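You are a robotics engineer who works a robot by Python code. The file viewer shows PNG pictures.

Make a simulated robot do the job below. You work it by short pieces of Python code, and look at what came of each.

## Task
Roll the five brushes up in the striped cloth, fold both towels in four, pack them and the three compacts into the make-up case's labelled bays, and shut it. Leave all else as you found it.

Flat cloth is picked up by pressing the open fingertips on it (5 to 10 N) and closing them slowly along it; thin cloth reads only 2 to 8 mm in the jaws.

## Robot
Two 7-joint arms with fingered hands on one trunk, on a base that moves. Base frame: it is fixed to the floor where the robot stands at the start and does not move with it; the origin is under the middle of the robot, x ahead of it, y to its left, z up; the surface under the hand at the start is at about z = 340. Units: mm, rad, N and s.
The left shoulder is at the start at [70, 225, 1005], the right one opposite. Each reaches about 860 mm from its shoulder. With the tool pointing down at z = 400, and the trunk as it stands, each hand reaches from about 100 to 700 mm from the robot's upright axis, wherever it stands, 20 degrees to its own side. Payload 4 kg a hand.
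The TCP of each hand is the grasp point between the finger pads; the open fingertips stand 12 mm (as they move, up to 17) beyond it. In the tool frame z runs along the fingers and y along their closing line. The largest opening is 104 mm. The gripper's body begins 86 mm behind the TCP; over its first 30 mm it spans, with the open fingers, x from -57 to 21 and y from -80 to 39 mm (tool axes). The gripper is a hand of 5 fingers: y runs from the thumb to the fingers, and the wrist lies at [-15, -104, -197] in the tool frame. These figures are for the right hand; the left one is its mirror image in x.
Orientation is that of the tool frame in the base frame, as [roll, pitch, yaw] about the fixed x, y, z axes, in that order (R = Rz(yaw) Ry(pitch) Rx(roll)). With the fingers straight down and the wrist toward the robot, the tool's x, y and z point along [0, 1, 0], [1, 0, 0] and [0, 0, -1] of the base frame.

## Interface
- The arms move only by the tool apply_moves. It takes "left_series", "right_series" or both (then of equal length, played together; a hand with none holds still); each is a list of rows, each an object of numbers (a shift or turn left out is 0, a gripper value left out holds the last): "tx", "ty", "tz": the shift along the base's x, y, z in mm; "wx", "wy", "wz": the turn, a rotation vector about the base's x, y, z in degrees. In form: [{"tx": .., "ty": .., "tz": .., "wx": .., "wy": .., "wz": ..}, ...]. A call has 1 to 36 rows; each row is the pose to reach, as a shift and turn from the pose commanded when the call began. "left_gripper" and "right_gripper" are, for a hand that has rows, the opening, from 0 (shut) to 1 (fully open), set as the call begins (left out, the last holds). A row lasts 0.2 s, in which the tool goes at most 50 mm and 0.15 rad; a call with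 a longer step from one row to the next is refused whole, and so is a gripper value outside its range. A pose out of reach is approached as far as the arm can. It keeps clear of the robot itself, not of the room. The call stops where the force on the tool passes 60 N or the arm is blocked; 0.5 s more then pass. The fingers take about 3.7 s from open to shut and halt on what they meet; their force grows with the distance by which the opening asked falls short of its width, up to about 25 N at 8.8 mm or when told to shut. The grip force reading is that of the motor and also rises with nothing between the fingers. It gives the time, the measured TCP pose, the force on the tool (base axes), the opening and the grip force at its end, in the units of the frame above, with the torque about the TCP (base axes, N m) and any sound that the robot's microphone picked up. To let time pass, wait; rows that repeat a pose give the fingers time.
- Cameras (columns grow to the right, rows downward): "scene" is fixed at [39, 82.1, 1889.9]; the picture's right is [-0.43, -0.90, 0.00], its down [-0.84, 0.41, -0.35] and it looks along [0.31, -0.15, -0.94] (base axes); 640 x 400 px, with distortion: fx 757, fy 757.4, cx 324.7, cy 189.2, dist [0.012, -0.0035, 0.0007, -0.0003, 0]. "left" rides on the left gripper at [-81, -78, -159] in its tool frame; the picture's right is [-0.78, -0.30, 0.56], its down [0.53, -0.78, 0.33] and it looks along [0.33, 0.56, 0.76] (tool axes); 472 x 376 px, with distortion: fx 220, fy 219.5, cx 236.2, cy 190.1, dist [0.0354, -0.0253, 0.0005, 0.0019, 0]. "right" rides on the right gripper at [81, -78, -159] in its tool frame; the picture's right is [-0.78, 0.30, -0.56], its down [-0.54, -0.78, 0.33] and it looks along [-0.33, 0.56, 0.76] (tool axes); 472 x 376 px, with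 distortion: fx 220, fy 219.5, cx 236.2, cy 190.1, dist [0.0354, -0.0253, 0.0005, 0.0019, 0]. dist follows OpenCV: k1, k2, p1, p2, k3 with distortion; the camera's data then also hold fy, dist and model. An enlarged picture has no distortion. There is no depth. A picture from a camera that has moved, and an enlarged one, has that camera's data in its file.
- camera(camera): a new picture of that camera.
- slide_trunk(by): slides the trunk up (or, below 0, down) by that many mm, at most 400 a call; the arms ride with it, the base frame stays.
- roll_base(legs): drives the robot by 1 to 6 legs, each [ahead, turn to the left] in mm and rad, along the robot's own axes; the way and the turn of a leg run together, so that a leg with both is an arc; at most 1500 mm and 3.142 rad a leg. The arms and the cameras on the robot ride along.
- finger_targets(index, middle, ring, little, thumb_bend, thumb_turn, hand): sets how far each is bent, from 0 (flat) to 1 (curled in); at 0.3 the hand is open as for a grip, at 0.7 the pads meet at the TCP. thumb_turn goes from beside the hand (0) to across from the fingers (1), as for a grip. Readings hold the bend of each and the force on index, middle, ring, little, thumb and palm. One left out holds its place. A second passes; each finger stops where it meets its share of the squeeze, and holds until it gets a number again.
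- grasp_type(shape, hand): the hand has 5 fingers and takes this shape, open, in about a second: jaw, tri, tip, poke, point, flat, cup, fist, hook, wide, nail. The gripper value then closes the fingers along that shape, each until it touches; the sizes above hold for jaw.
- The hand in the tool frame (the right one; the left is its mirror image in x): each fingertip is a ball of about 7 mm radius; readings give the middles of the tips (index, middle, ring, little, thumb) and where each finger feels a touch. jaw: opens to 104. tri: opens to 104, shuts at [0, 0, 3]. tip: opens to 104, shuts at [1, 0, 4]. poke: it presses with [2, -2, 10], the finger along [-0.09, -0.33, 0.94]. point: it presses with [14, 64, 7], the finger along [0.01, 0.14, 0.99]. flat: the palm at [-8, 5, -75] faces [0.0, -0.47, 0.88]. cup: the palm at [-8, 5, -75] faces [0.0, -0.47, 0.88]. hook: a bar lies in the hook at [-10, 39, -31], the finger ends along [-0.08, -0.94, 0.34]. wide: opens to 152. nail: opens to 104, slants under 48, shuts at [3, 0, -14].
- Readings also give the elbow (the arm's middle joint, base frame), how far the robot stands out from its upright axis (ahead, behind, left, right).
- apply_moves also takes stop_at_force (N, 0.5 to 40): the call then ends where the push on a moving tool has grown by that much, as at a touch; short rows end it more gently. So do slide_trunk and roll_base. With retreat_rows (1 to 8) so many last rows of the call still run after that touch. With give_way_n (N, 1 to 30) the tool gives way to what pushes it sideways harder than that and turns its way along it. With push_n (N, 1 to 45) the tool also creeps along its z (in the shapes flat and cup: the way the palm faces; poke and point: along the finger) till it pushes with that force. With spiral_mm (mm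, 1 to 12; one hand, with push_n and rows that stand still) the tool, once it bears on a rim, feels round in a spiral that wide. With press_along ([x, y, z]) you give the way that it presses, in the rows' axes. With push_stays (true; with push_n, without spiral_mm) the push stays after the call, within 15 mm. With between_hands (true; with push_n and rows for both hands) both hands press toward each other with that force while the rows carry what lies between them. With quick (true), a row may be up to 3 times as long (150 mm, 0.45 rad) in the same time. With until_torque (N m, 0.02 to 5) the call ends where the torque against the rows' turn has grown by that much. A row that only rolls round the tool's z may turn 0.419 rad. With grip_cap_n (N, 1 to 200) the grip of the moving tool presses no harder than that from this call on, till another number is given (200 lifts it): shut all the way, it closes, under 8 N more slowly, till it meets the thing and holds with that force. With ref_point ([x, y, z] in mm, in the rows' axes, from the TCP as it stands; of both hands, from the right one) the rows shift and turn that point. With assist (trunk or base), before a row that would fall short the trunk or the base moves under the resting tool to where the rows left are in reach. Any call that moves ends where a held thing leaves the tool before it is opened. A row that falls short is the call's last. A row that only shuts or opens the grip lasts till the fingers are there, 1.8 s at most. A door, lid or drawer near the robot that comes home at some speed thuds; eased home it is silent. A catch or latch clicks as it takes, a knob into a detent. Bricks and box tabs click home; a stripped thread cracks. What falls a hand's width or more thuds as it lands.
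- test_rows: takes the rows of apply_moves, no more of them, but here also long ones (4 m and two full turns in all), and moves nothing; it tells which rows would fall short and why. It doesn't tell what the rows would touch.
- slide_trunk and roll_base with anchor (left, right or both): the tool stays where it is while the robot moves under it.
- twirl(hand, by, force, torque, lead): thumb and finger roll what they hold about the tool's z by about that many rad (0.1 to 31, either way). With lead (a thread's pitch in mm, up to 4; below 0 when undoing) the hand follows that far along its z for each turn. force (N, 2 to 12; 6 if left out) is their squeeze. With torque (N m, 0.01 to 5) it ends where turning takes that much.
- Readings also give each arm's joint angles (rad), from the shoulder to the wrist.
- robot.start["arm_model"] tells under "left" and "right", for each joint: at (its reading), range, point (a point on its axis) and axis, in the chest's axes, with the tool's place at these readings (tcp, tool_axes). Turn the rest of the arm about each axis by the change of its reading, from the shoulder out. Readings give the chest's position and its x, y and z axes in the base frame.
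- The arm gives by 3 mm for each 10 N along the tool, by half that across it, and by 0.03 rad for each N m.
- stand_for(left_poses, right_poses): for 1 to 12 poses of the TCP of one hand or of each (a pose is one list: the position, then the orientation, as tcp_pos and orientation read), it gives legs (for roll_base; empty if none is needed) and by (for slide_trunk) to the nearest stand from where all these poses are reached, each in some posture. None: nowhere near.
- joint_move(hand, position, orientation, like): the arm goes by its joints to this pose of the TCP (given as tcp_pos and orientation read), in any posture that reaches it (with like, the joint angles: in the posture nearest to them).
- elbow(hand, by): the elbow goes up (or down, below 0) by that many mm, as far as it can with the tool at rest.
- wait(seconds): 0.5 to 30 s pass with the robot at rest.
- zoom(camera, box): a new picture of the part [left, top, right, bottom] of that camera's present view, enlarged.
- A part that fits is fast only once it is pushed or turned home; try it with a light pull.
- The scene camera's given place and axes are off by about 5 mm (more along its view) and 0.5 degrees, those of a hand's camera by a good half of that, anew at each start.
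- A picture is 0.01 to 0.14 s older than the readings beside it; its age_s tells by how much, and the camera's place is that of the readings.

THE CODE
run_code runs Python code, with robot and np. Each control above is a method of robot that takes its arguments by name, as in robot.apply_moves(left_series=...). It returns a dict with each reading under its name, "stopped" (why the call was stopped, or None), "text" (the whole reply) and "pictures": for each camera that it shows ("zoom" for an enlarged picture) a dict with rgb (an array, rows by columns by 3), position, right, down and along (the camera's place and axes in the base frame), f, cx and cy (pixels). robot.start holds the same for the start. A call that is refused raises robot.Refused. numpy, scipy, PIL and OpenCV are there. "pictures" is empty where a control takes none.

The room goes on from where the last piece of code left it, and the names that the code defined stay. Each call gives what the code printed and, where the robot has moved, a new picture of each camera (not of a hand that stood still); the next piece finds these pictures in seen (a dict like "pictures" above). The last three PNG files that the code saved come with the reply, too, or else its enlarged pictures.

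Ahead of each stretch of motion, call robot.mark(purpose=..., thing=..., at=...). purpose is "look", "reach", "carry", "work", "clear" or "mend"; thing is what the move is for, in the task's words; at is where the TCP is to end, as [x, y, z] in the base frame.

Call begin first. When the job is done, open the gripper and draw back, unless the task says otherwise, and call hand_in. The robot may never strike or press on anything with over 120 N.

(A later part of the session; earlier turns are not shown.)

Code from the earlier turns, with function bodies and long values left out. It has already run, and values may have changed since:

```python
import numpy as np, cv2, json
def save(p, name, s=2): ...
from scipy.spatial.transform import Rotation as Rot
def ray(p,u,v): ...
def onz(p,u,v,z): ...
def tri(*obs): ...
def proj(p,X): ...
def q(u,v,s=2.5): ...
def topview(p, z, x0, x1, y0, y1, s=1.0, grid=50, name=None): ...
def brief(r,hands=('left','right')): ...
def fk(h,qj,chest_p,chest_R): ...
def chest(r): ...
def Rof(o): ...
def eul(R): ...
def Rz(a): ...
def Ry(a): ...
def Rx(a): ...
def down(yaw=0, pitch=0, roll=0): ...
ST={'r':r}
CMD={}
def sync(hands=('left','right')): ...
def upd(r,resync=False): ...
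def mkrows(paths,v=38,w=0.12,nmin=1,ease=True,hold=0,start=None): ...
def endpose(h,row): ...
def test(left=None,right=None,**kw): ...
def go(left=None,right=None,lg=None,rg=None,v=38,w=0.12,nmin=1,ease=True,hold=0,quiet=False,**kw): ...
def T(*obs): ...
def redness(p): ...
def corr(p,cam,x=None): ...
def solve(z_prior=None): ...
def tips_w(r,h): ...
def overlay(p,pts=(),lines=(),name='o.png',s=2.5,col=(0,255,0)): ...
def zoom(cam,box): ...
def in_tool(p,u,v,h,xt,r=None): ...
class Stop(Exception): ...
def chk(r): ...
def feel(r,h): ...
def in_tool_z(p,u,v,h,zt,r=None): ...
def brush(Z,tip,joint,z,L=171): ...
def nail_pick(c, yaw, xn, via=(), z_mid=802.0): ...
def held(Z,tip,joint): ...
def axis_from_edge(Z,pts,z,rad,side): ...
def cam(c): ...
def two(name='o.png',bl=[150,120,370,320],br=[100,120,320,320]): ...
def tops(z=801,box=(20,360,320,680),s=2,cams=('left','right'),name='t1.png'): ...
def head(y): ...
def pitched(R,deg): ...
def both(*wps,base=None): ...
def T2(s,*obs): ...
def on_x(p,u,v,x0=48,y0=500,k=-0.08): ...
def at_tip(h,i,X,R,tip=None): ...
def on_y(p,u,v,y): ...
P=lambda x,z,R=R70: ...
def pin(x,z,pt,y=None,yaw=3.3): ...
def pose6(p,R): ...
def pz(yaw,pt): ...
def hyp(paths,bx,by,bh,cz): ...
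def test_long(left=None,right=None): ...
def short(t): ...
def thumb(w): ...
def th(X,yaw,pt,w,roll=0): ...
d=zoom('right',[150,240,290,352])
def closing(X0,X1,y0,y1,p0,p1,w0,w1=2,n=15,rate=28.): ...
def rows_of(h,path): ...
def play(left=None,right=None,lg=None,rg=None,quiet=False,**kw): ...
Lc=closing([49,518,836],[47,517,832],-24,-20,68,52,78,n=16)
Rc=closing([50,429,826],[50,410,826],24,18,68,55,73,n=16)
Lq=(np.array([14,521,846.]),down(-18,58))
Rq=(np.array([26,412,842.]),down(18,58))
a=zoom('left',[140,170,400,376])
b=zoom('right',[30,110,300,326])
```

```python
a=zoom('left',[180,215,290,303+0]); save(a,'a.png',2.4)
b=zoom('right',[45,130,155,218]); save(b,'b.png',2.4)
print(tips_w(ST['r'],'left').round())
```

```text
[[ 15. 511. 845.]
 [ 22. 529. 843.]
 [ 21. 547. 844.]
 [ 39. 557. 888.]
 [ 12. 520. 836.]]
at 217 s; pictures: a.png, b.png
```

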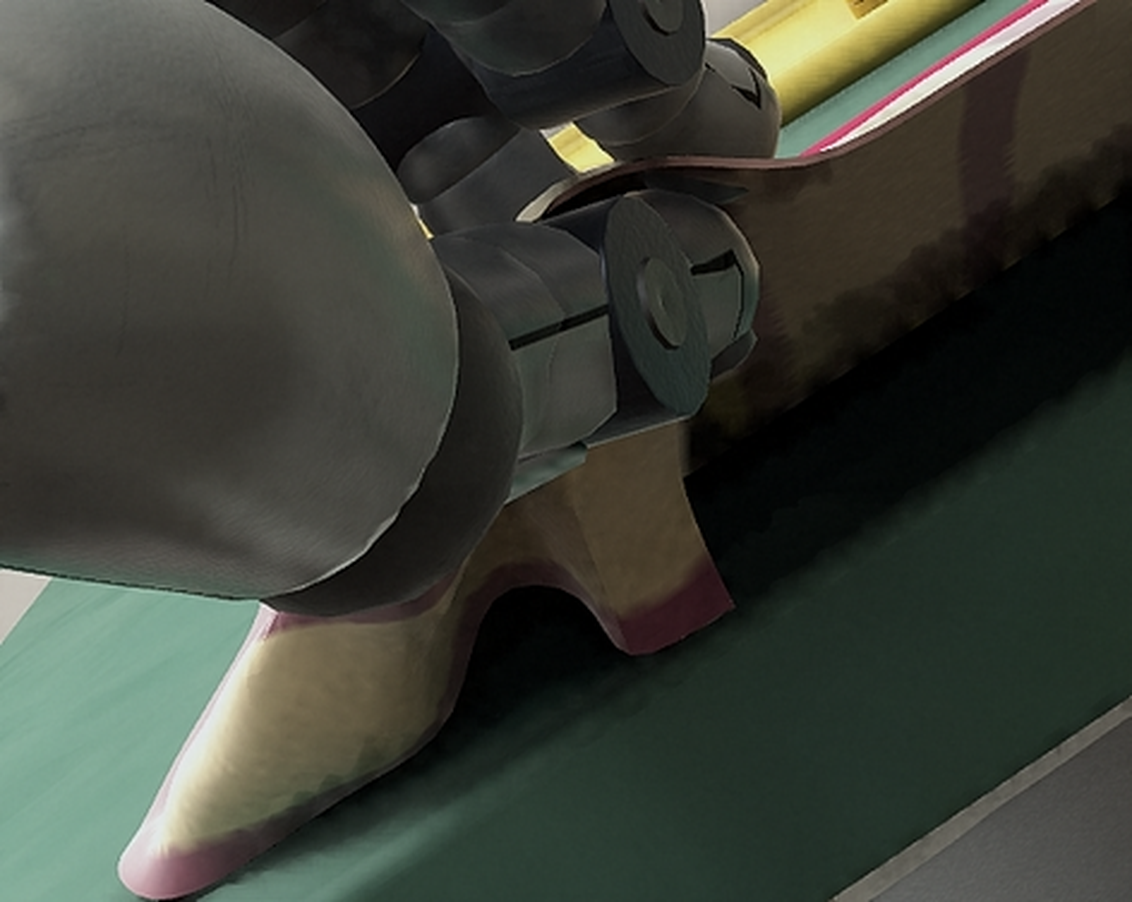

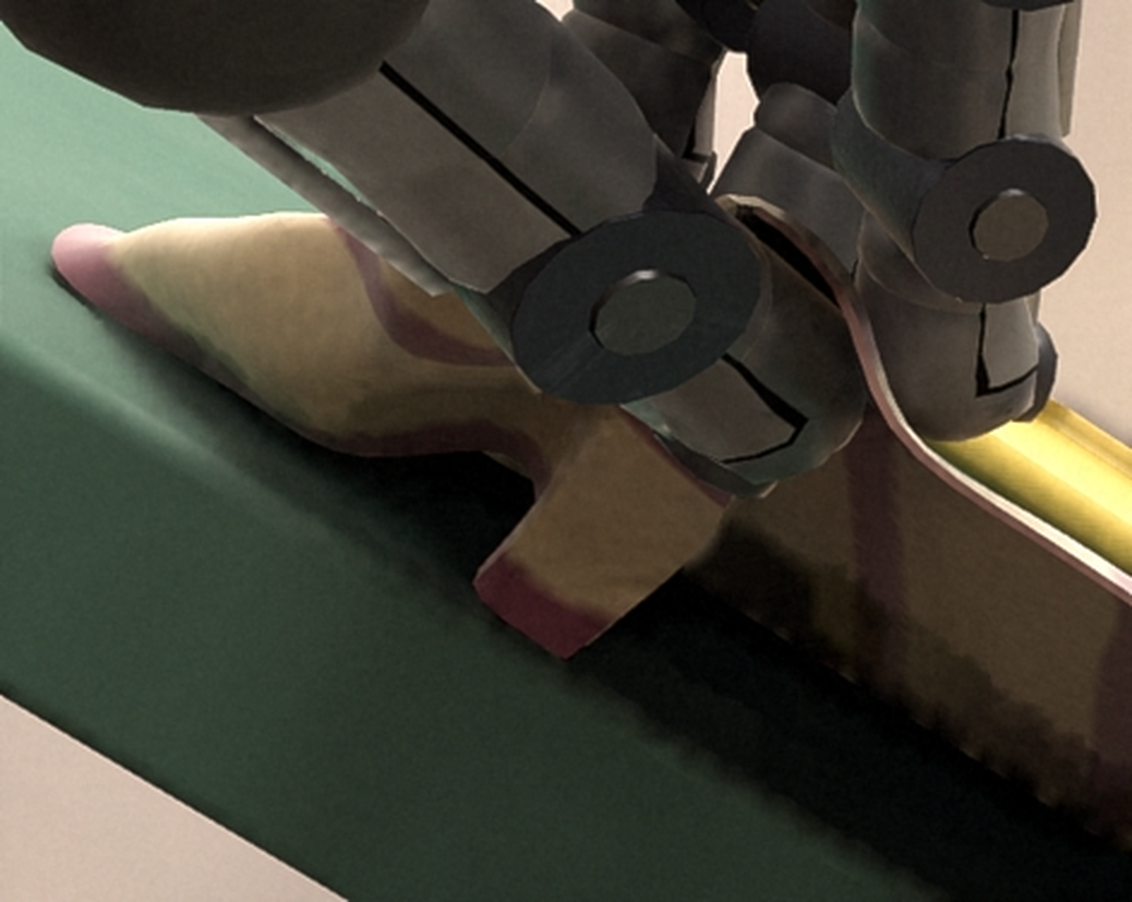

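```python
for nm,pa,pb in [('corner',(734,606),(566,660)),('V18',(632,654),(473,586)),('s7e',(686,420),(733,505)),('V38',(122,872),(56,250)),('V28',(440,735),(345,452)),('arch',(530,586),(490,452)),('s6e',(560,195),(740,197)),('s5e',(800,162),(915,450))]:
    print(nm,T2(2.4,(a,*pa),(b,*pb)))
```

```text
corner (array([ 43.1, 533.6, 800.3]), [0.5, 0.5])
V18 (array([ 44.3, 544.9, 801.2]), [0.4, 0.4])
s7e (array([ 37.3, 526.9, 820. ]), [1.5, 1.5])
V38 (array([ 68.8, 610.8, 802.3]), [1.3, 1.3])
V28 (array([ 57.5, 569.2, 801.5]), [0.8, 0.8])
arch (array([ 41.8, 549.2, 812.6]), [0.4, 0.4])
s6e (array([ -4.4, 519.9, 847.1]), [0.2, 0.2])
s5e (array([  4.8, 503.2, 837.8]), [0.1, 0.1])
at 217 s; pictures: none, as the robot has not moved
```

```python
Lq=[(np.array([1,523,843.]),down(-15,60)),(np.array([-7,523,822.]),down(-12,64)),(np.array([-7,523,806.]),down(-10,68))]
Rq=[(np.array([20,415,840.]),down(18,60)),(np.array([13,415,826.]),down(18,62)),(np.array([11,415,816.]),down(18,64))]
print(test_long(left=Lq,right=Rq))
robot.mark(purpose='work',thing='striped cloth',at=Lq[-1][0].tolist())
r=go(left=Lq,right=Rq,v=8)
a=zoom('left',[150,150,370,326]); save(a,'a.png',2.4)
b=zoom('right',[30,100,280,300]); save(b,'b.png',2.4)
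```

```text
every row is in reach
t 219.0 stopped: None | base [-340.9, 217.2, 0.292] chest [-343.0, 217.1, 1229.5]
  left pos [-7.1, 522.0, 804.8] ori [1.958, 0.005, 1.401] F [4.5, -6.9, -0.2] w 0.0 gf 14.8 elbow [-361.0, 711.0, 1025.0]
  right pos [10.3, 415.8, 814.8] ori [2.024, -0.005, 1.891] F [-2.1, 0.8, 2.7] w 0.0 gf 13.6 elbow [-138.0, 44.0, 908.0]
at 219 s; pictures: scene, right, left, a.png, b.png
```

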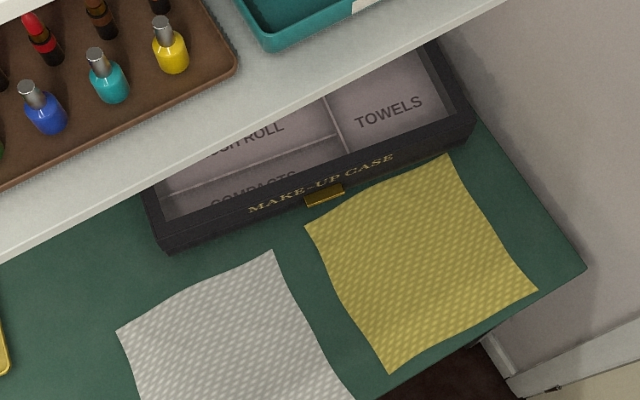

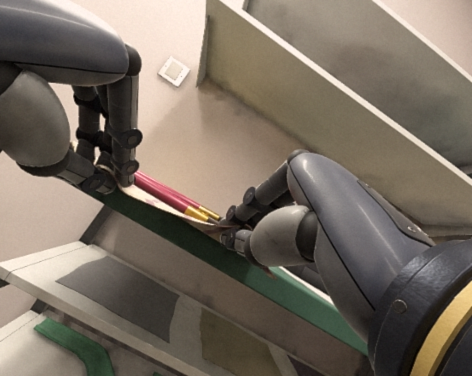

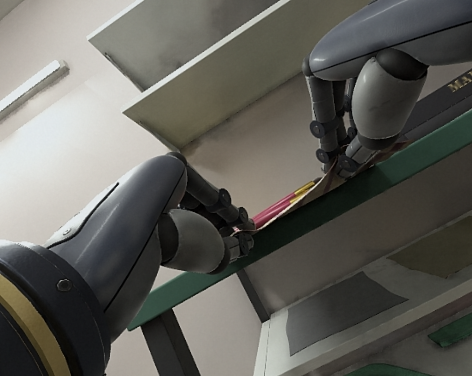

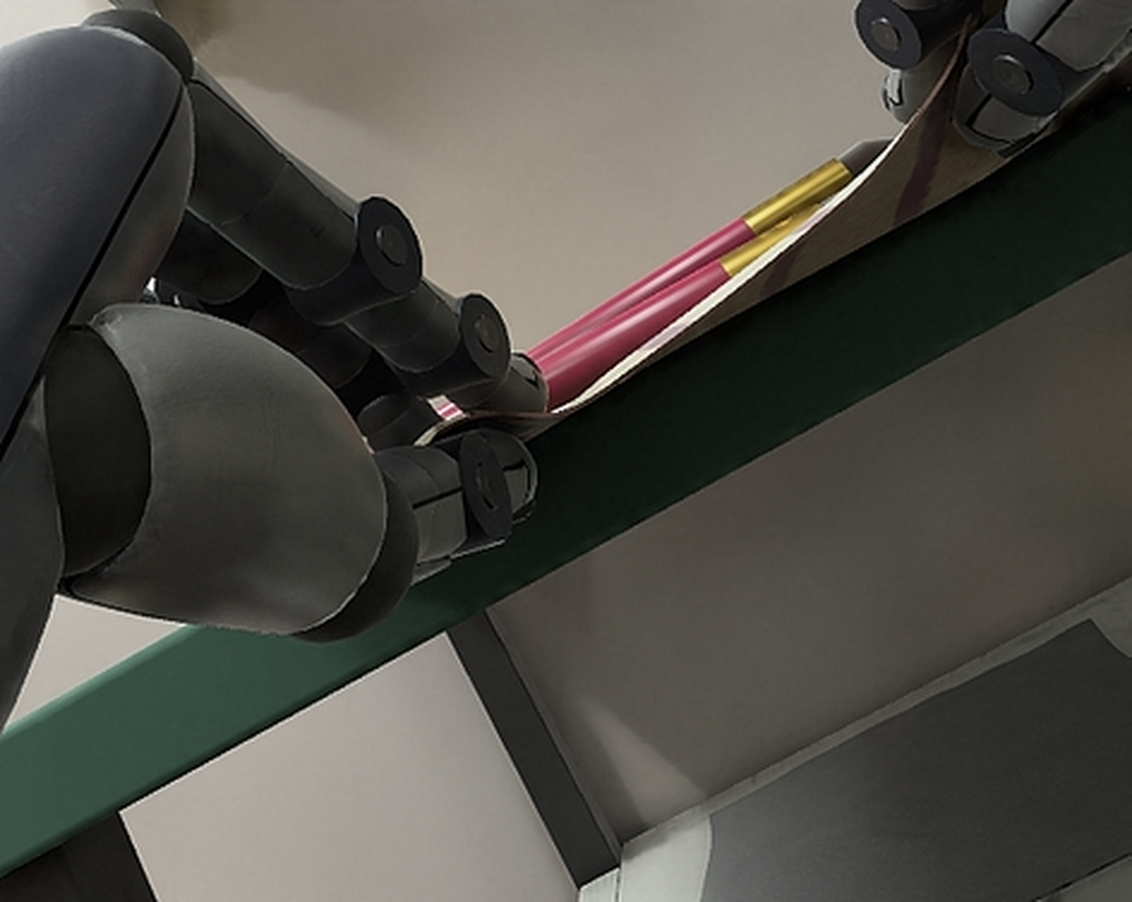

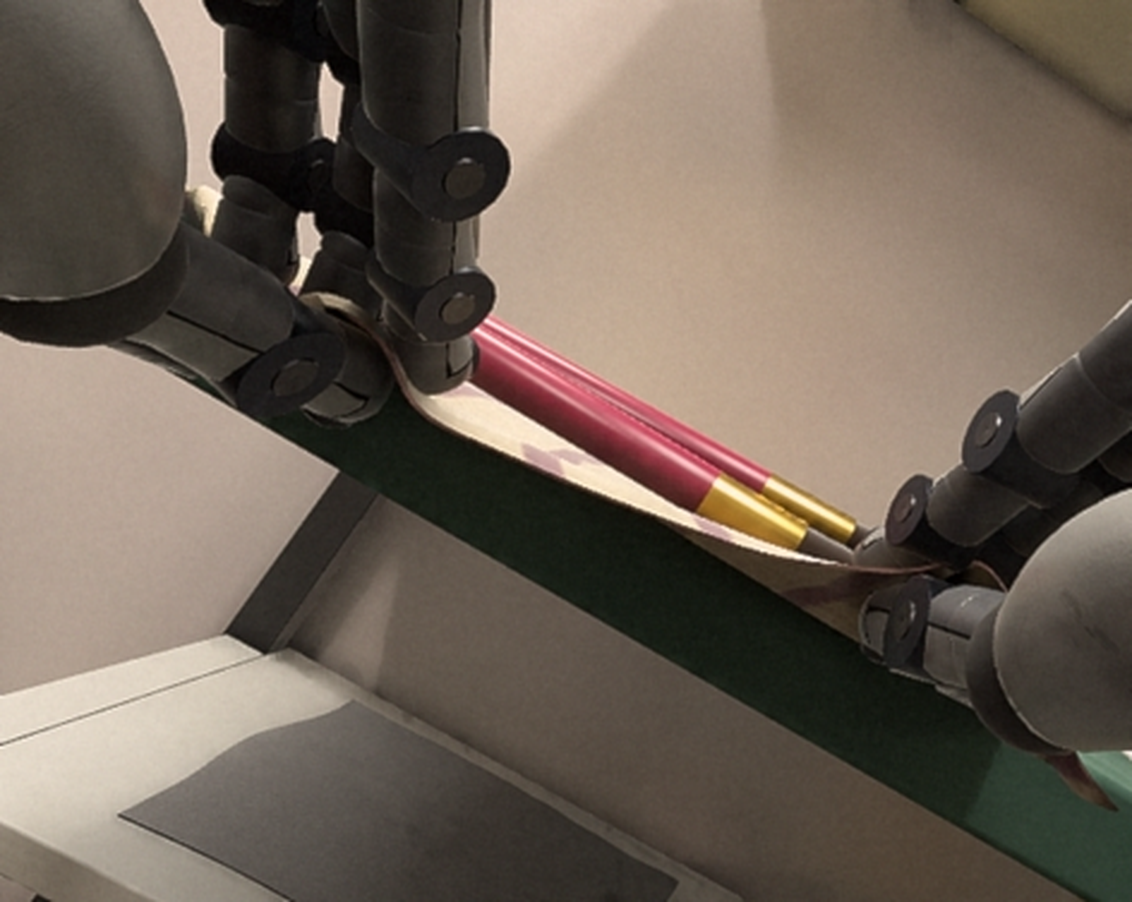

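```python
print(T2(2.4,(a,726,270),(b,710,492)),T2(2.4,(a,748,228),(b,768,485)))
a=zoom('left',[195,205,285,277]); save(a,'a.png',2.0)
b=zoom('right',[45,135,135,207]); save(b,'b.png',2.0)
for X in [(43,534,800),(69,611,802),(30,540,780),(20,580,790)]:
    print(X,proj(a,np.array([X],float))*2,proj(b,np.array([X],float))*2)
```

```text
(array([ 78.9, 468.4, 808.4]), [0.5, 0.5]) (array([106.3, 458.3, 817.3]), [0.4, 0.4])
(43, 534, 800) [[489.9 341.4]] [[791.  468.1]]
(69, 611, 802) [[  4.5 609.6]] [[268.8 116.5]]
(30, 540, 780) [[506.1 565.7]] [[536.3 597.3]]
(20, 580, 790) [[ 91.5 682.3]] [[132.6 235.3]]
at 219 s; pictures: a.png, b.png
```

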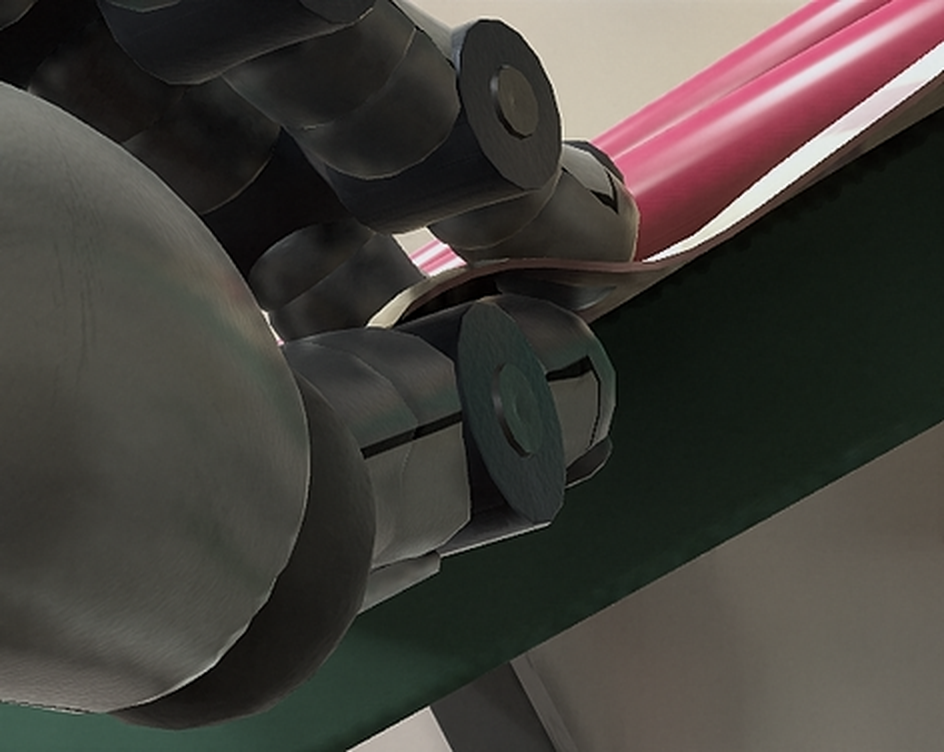

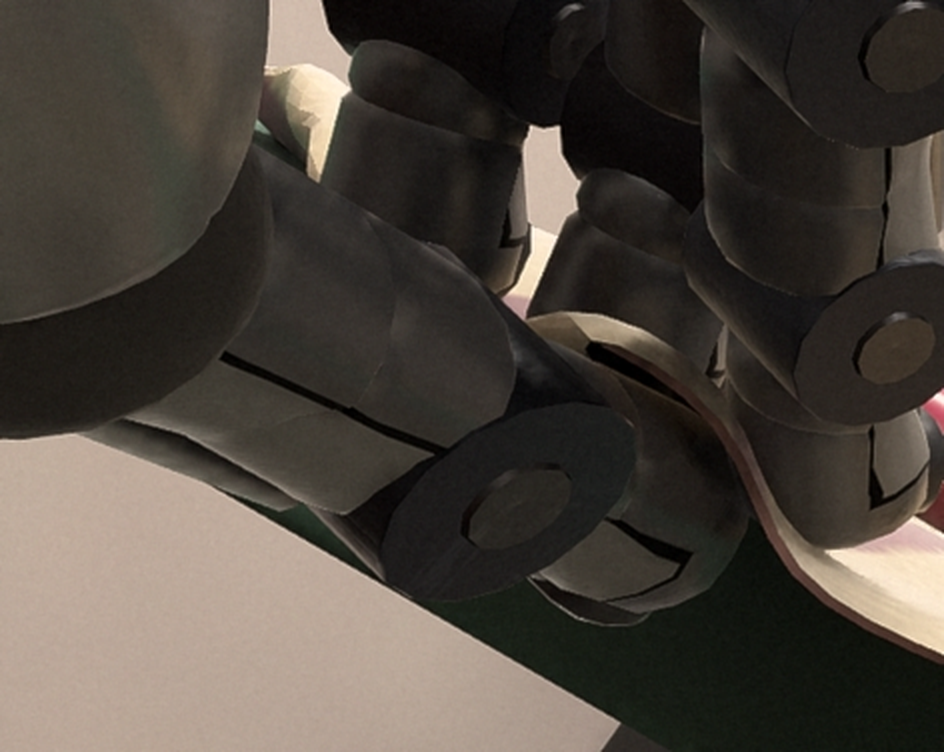

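```python
X0=tips_w(ST['r'],'left')[4]; print(X0)
pts=[X0+[0,0,-1],X0+[3,-1,-3],[2,519,792],[10,517,791],[18,515,791],[26,514,791],[32,513,792],[35,513,797],[36,513,804],[38,513,809],[42,513,810.5],[46,513,810.5]]
Lc=[th(p,-10,68,min(42,0+28*.2*(i+1))) for i,p in enumerate(pts)]
print(test_long(left=Lc))
robot.mark(purpose='work',thing='striped cloth',at=Lc[-1][0].tolist())
r=play(left=Lc,lg=42/104)
print(tips_w(r,'left').round())
a=zoom('left',[150,170,370,346]); save(a,'a.png',2.4)
b=zoom('right',[30,90,230,250]); save(b,'b.png',2.4)
```

```text
[ -7.9 522.  795.6]
every row is in reach
t 221.8 stopped: None | base [-340.9, 217.2, 0.292] chest [-343.1, 217.0, 1229.5]
  left pos [53.9, 511.5, 837.3] ori [1.958, 0.004, 1.401] F [2.0, -3.7, 0.0] w 41.8 gf 0.0 elbow [-338.0, 712.0, 1024.0]
[[ 67. 503. 862.]
 [ 71. 520. 862.]
 [ 69. 536. 863.]
 [ 61. 553. 871.]
 [ 46. 513. 809.]]
at 222 s; pictures: scene, left, a.png, b.png
```

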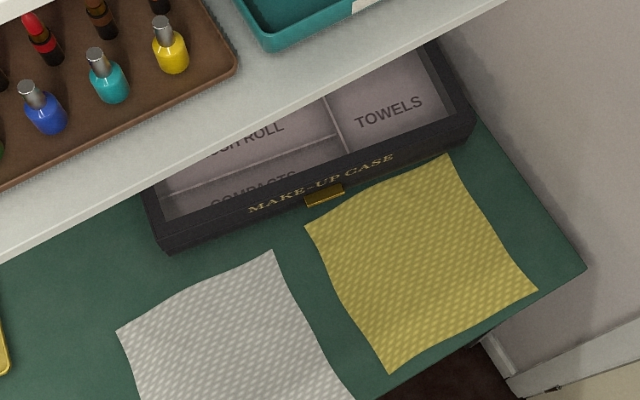

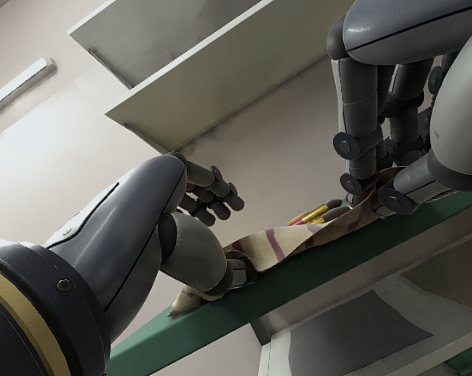

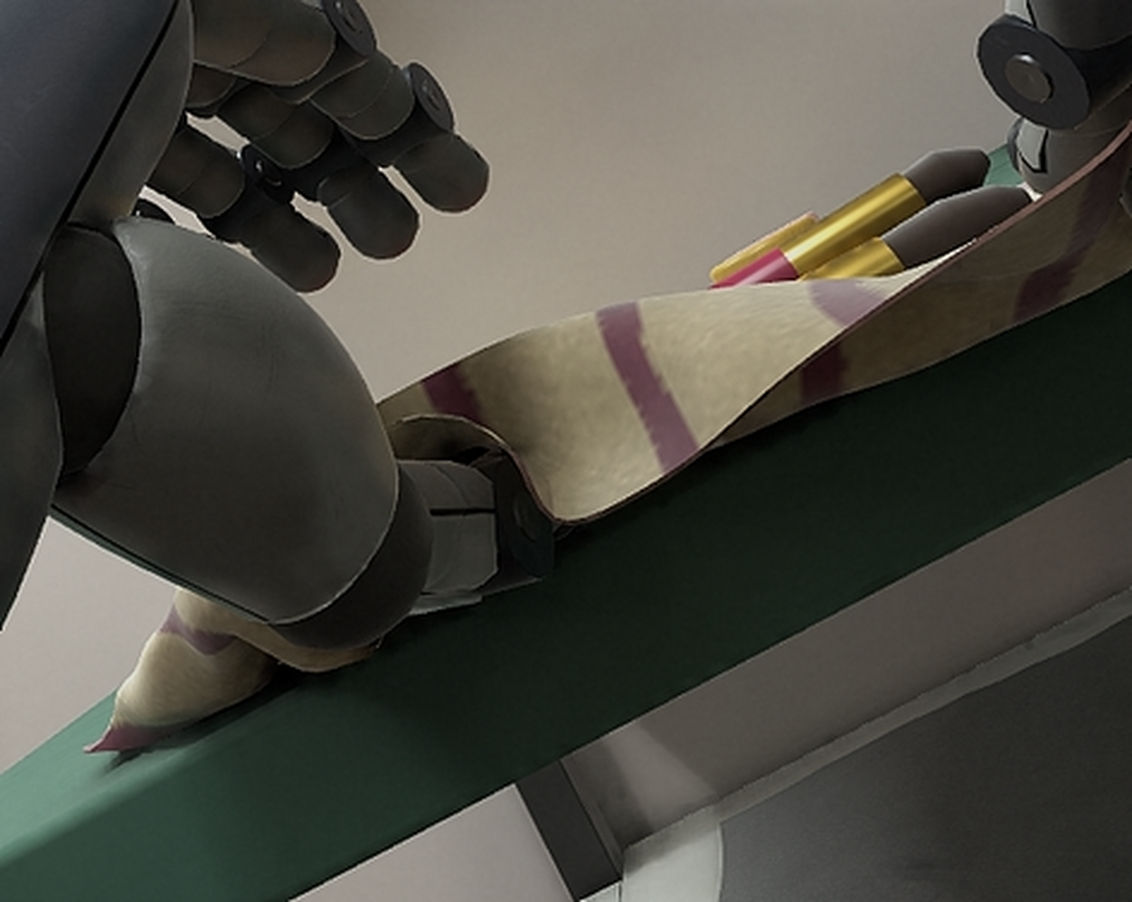

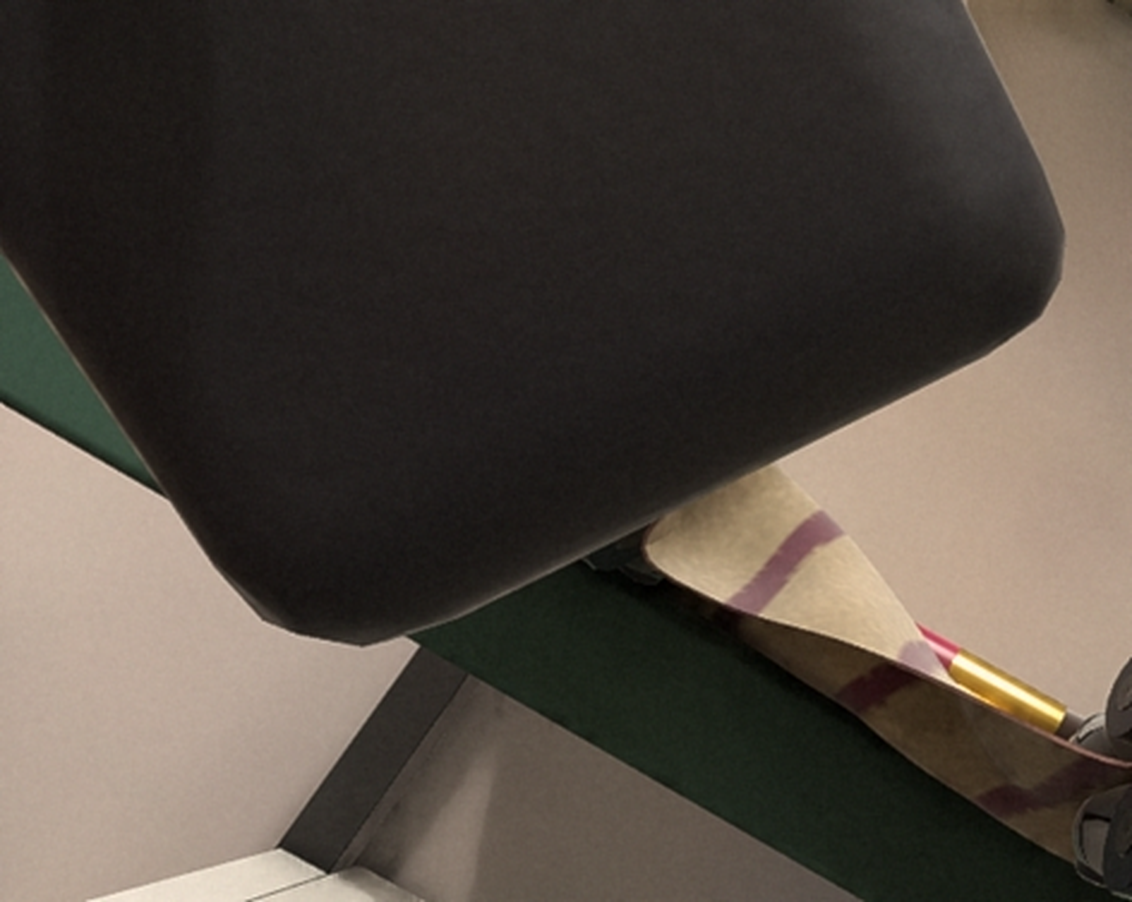

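```python
Lq=[th([46,530,811],-10,68,42),th([45,552,812],-10,68,42)]
r=go(left=Lq,v=6)
a=zoom('left',[150,170,370,346]); save(a,'a.png',2.4)
b=cam('right'); save(b,'b.png',2.4)
```

```text
t 224.0 stopped: None | base [-340.9, 217.2, 0.292] chest [-343.1, 217.0, 1229.5]
  left pos [52.9, 550.9, 838.4] ori [1.958, 0.003, 1.401] F [3.9, -5.4, 0.1] w 41.8 gf 0.0 elbow [-342.0, 723.0, 1040.0]
at 224 s; pictures: scene, left, a.png, b.png
```

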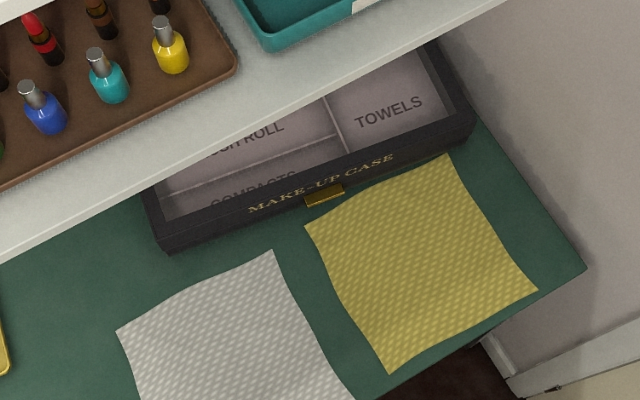

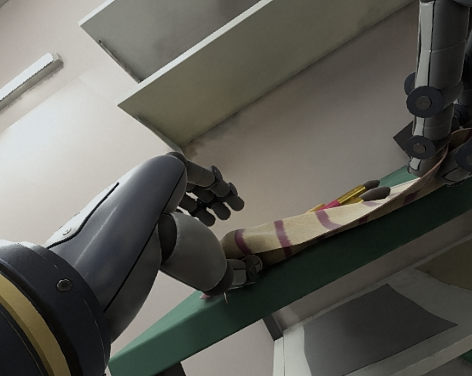

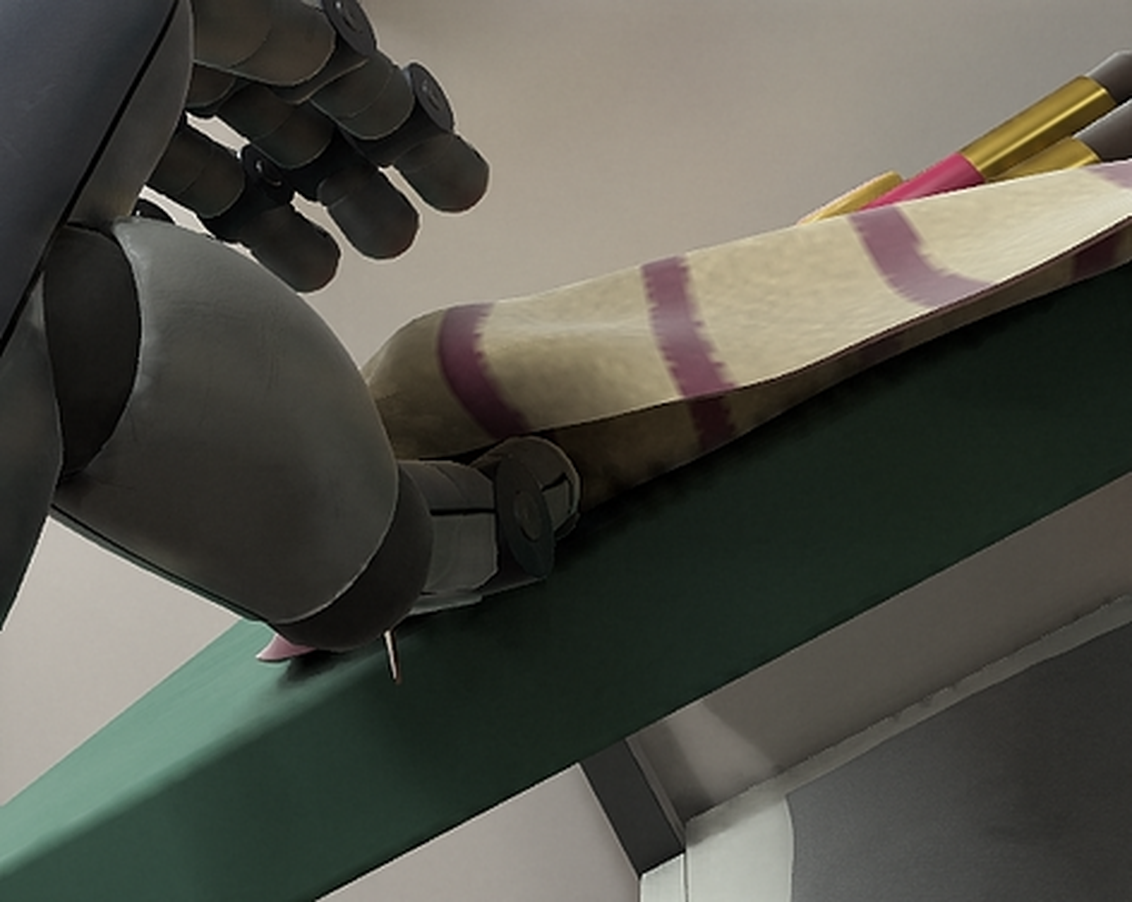

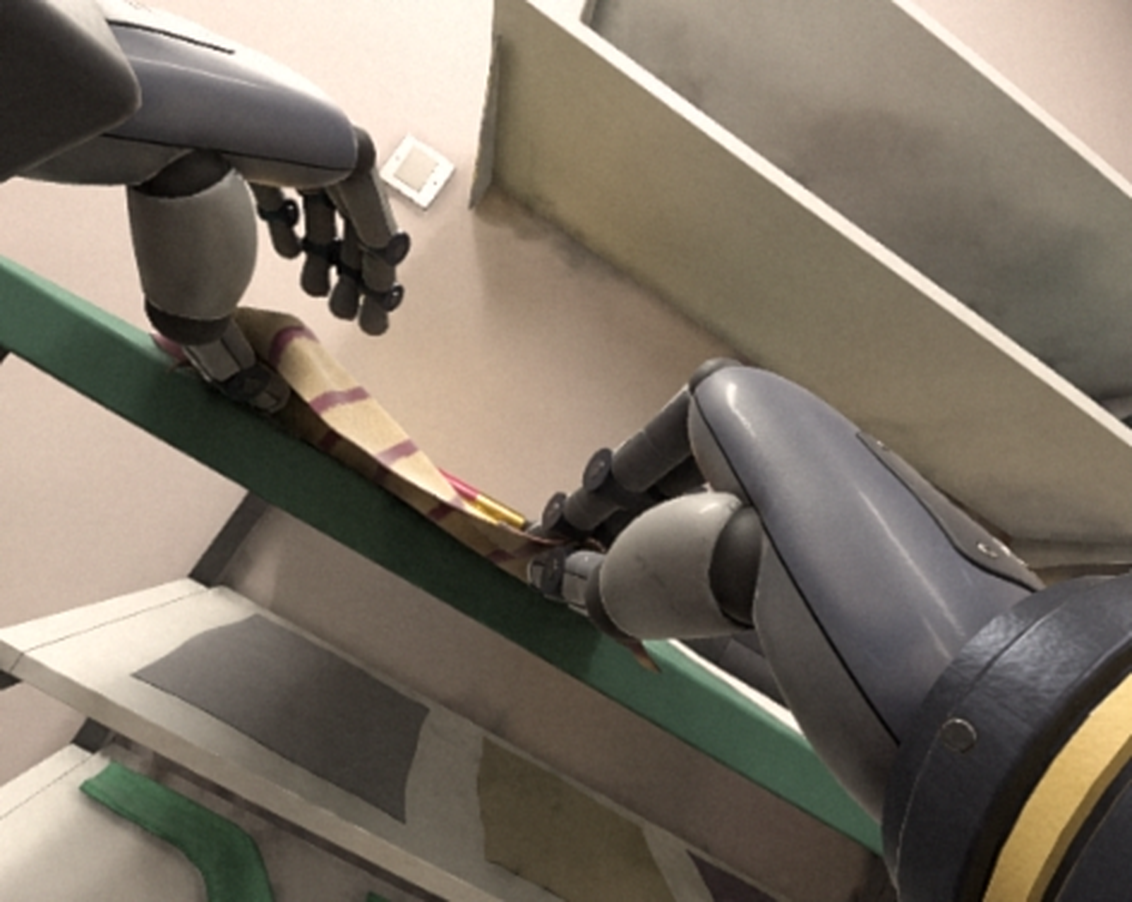

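```python
Lq=[th([45,570,812],-8,68,42),th([43,586,812.5],-6,68,42)]
r=go(left=Lq,v=6)
a=zoom('left',[150,170,370,346]); save(a,'a.png',2.4)
b=zoom('right',[30,90,190,218]); save(b,'b.png',2.4)
```

```text
t 225.9 stopped: None | base [-340.9, 217.2, 0.292] chest [-343.1, 217.1, 1229.5]
  left pos [51.3, 584.9, 839.3] ori [1.958, 0.007, 1.462] F [3.3, -5.7, -0.5] w 41.8 gf 0.2 elbow [-349.0, 728.0, 1047.0]
at 226 s; pictures: scene, left, a.png, b.png
```

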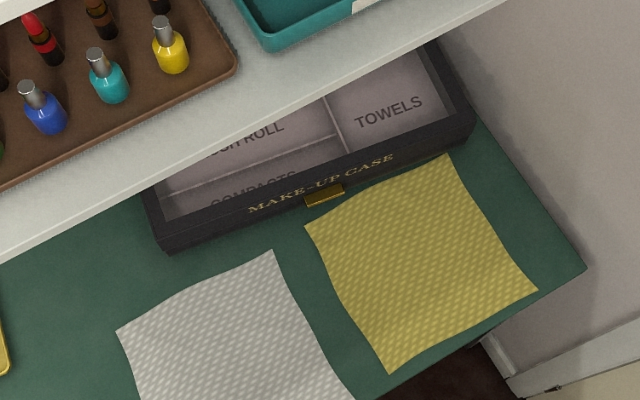

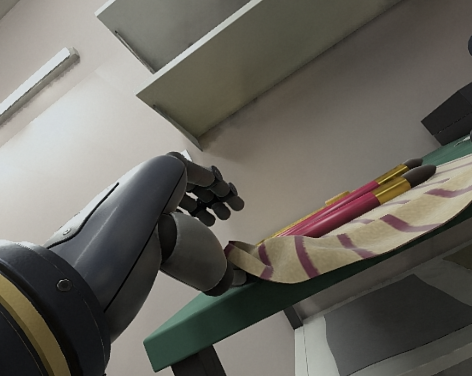

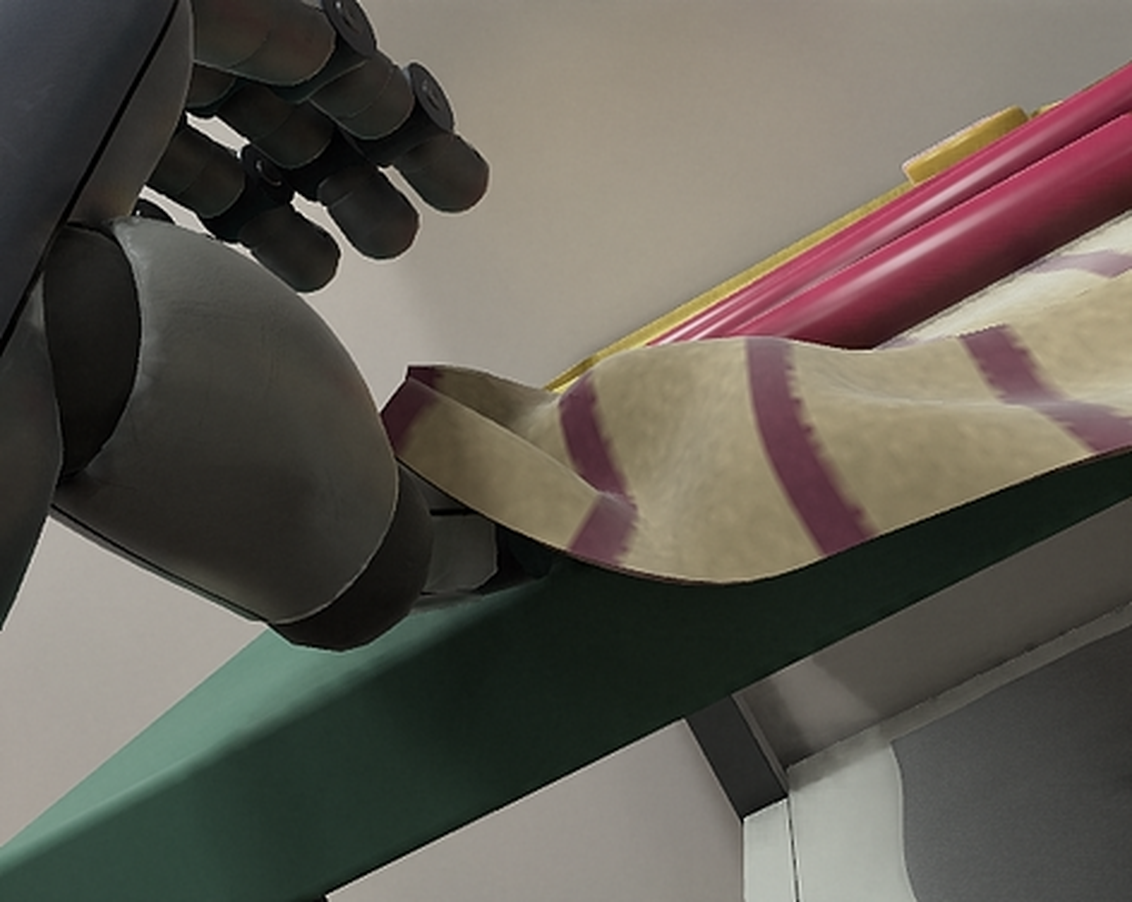

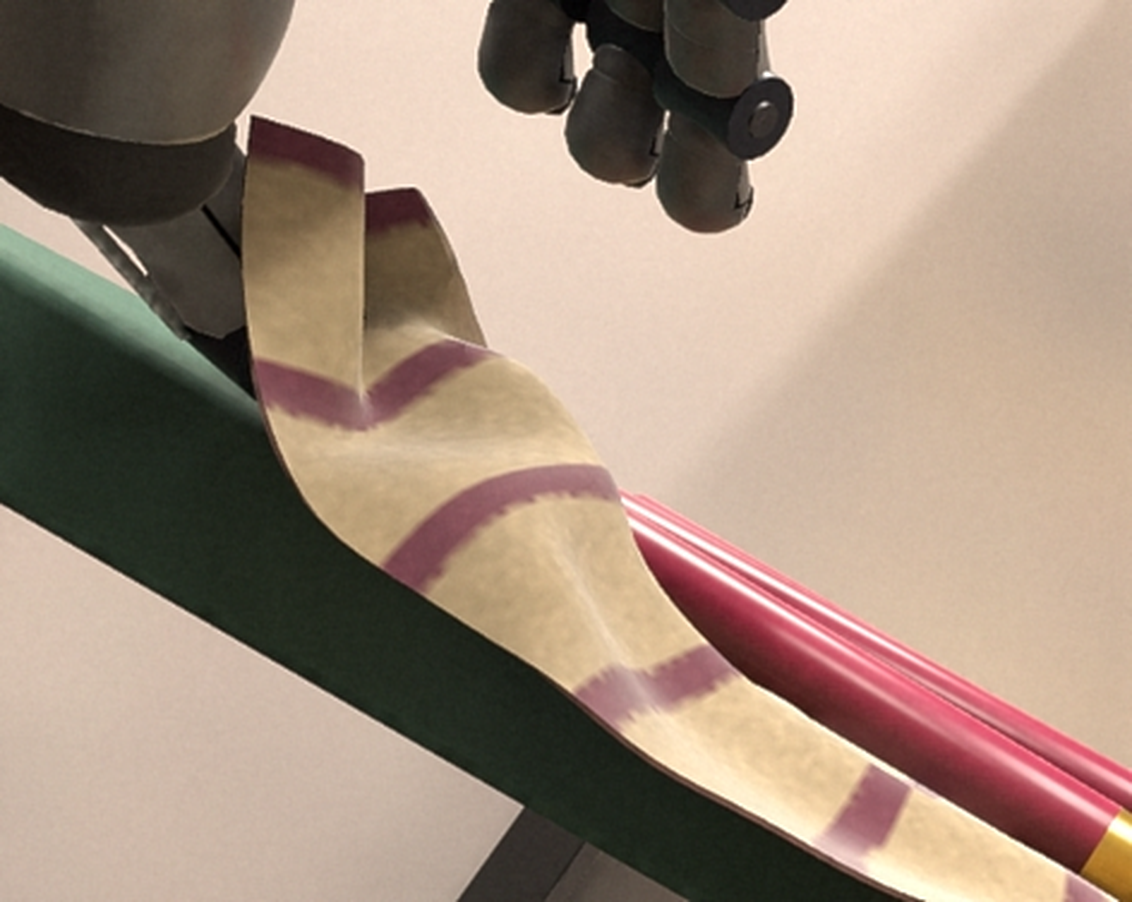

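```python
for nm,pa,pb in [('corner',(380,418),(251,117)),('V18',(408,367),(362,155)),('s7e',(595,563),(260,385)),('s7r1',(618,505),(362,412)),('s7r2',(575,400),(455,350)),('s6e',(848,545),(405,580)),('s6top',(770,340),(590,478)),('s5e',(1110,452),(600,712))]:
    print(nm,T2(2.4,(a,*pa),(b,*pb)))
print(tips_w(ST['r'],'left').round())
```

```text
corner (array([-12.1, 576. , 829.6]), [0.5, 0.5])
V18 (array([  4.5, 576.7, 833.9]), [0.3, 0.3])
s7e (array([ -3.2, 564.3, 804.5]), [0.4, 0.4])
s7r1 (array([ 10.3, 562.4, 807.2]), [0.6, 0.6])
s7r2 (array([ 18.8, 563.2, 819.9]), [0.1, 0.1])
s6e (array([ -3.8, 538.2, 794.6]), [0.3, 0.3])
s6top (array([ 10.5, 535.6, 815.1]), [0.2, 0.2])
s5e (array([ -7.9, 510.9, 793.3]), [0.7, 0.7])
[[ 65. 578. 864.]
 [ 67. 595. 864.]
 [ 65. 611. 864.]
 [ 55. 627. 872.]
 [ 43. 586. 811.]]
at 226 s; pictures: none, as the robot has not moved
```

```python
Lq=[th([29,585,810],-6,68,42),th([21,583,798],-6,68,42),th([14,578,790],-6,66,42),th([11,572,790],-6,64,42)]
r=go(left=Lq,v=6)
a=zoom('left',[150,170,370,346]); save(a,'a.png',2.4)
b=zoom('right',[0,80,190,232]); save(b,'b.png',2.4)
```

```text
t 228.2 stopped: None | base [-340.9, 217.2, 0.292] chest [-343.1, 217.0, 1229.5]
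  left pos [20.6, 570.7, 816.7] ori [2.025, 0.001, 1.47] F [2.0, -6.0, 0.3] w 41.8 gf 0.1 elbow [-362.0, 727.0, 1046.0]
at 228 s; pictures: scene, left, a.png, b.png
```

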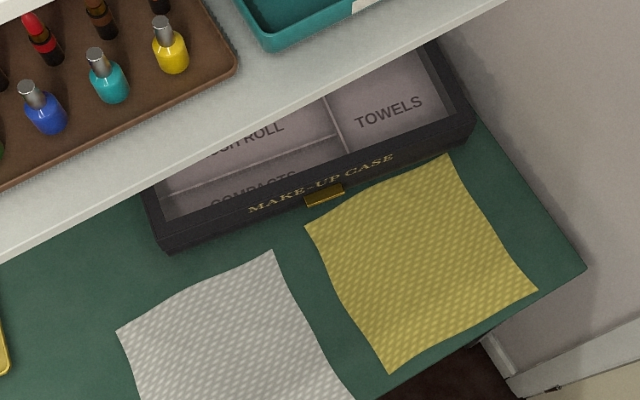

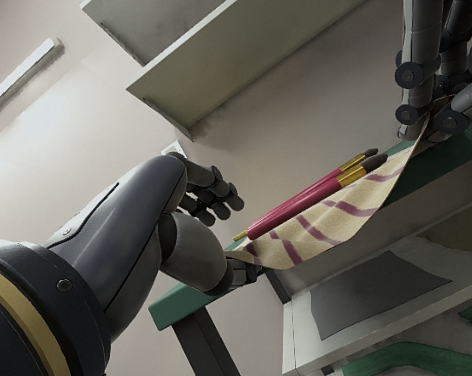

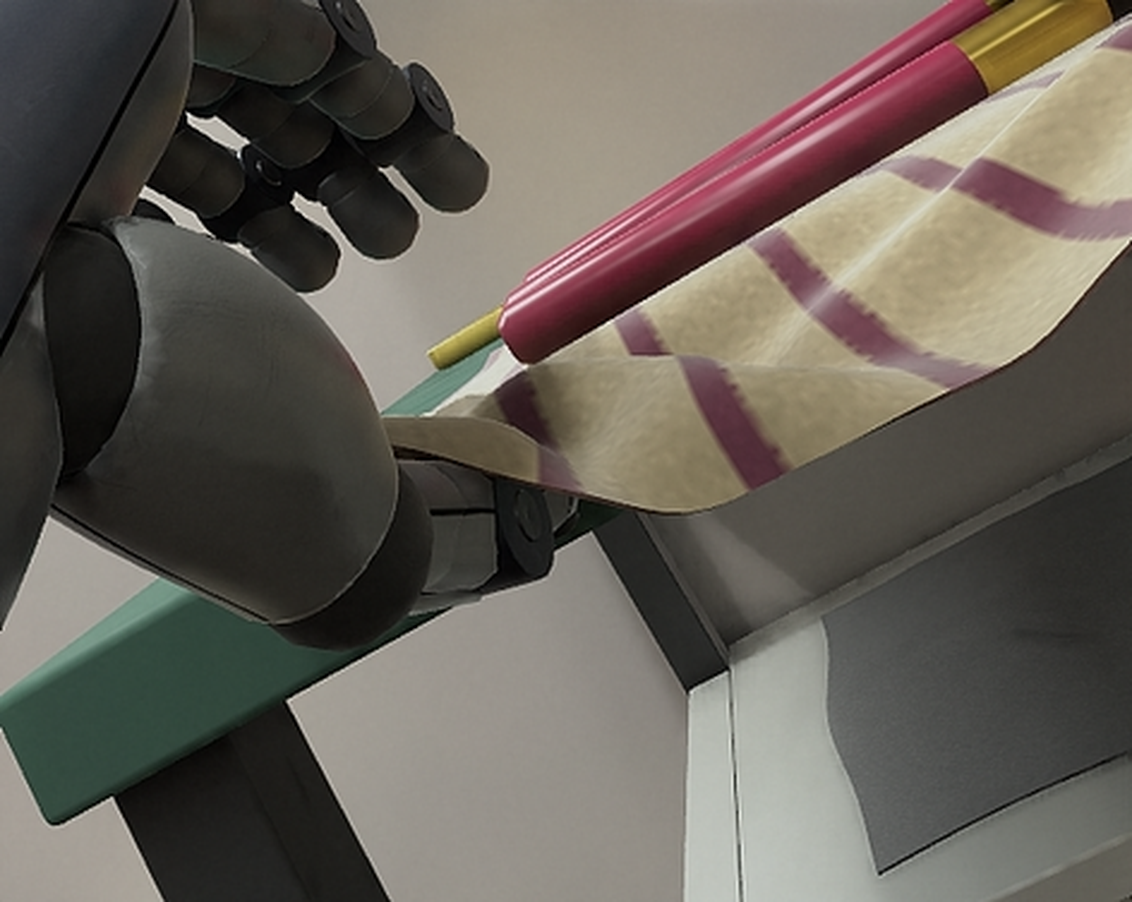

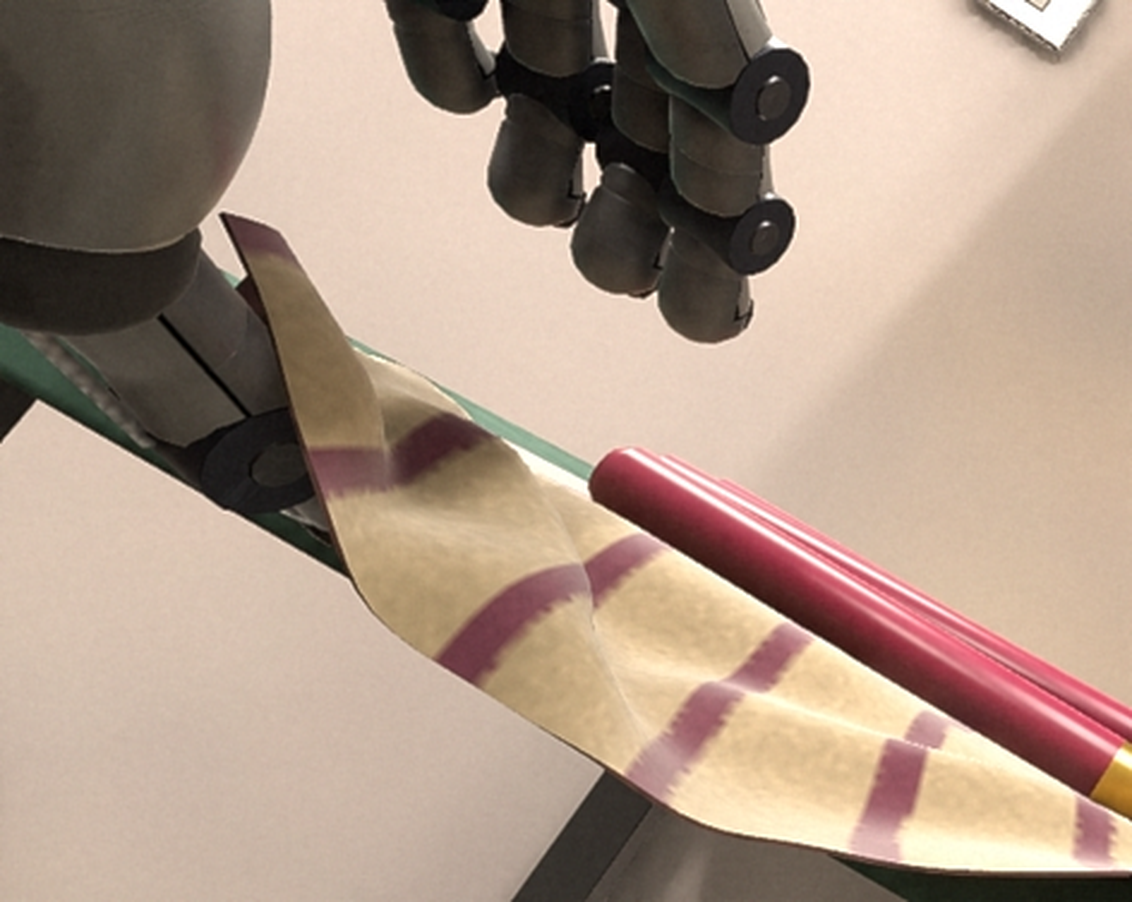

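```python
for nm,pa,pb in [('s7e',(560,488),(320,475)),('s6e',(770,480),(460,672)),('hand1',(520,333),(615,475))]:
    print(nm,T2(2.4,(a,*pa),(b,*pb)))
Lc=closing([11,572,790],[6,572,800],-6,-6,64,62,42,n=10)
r=play(left=Lc,lg=0,grip_cap_n=14)
a=zoom('left',[150,170,370,346]); save(a,'a.png',2.4)
b=zoom('right',[0,80,260,288]); save(b,'b.png',2.4)
```

```text
s7e (array([-17.9, 555.5, 791.2]), [0.4, 0.4])
s6e (array([-10.1, 532.4, 778.1]), [0.6, 0.6])
hand1 (array([ 71.7, 576.2, 807.3]), [0.1, 0.1])
t 230.7 stopped: None | base [-340.9, 217.2, 0.292] chest [-343.1, 217.1, 1228.2]
  left pos [7.5, 572.1, 808.7] ori [2.06, 0.003, 1.47] F [5.9, -3.8, 6.7] w 0.0 gf 14.3 elbow [-365.0, 731.0, 1051.0]
at 231 s; pictures: scene, left, a.png, b.png
```

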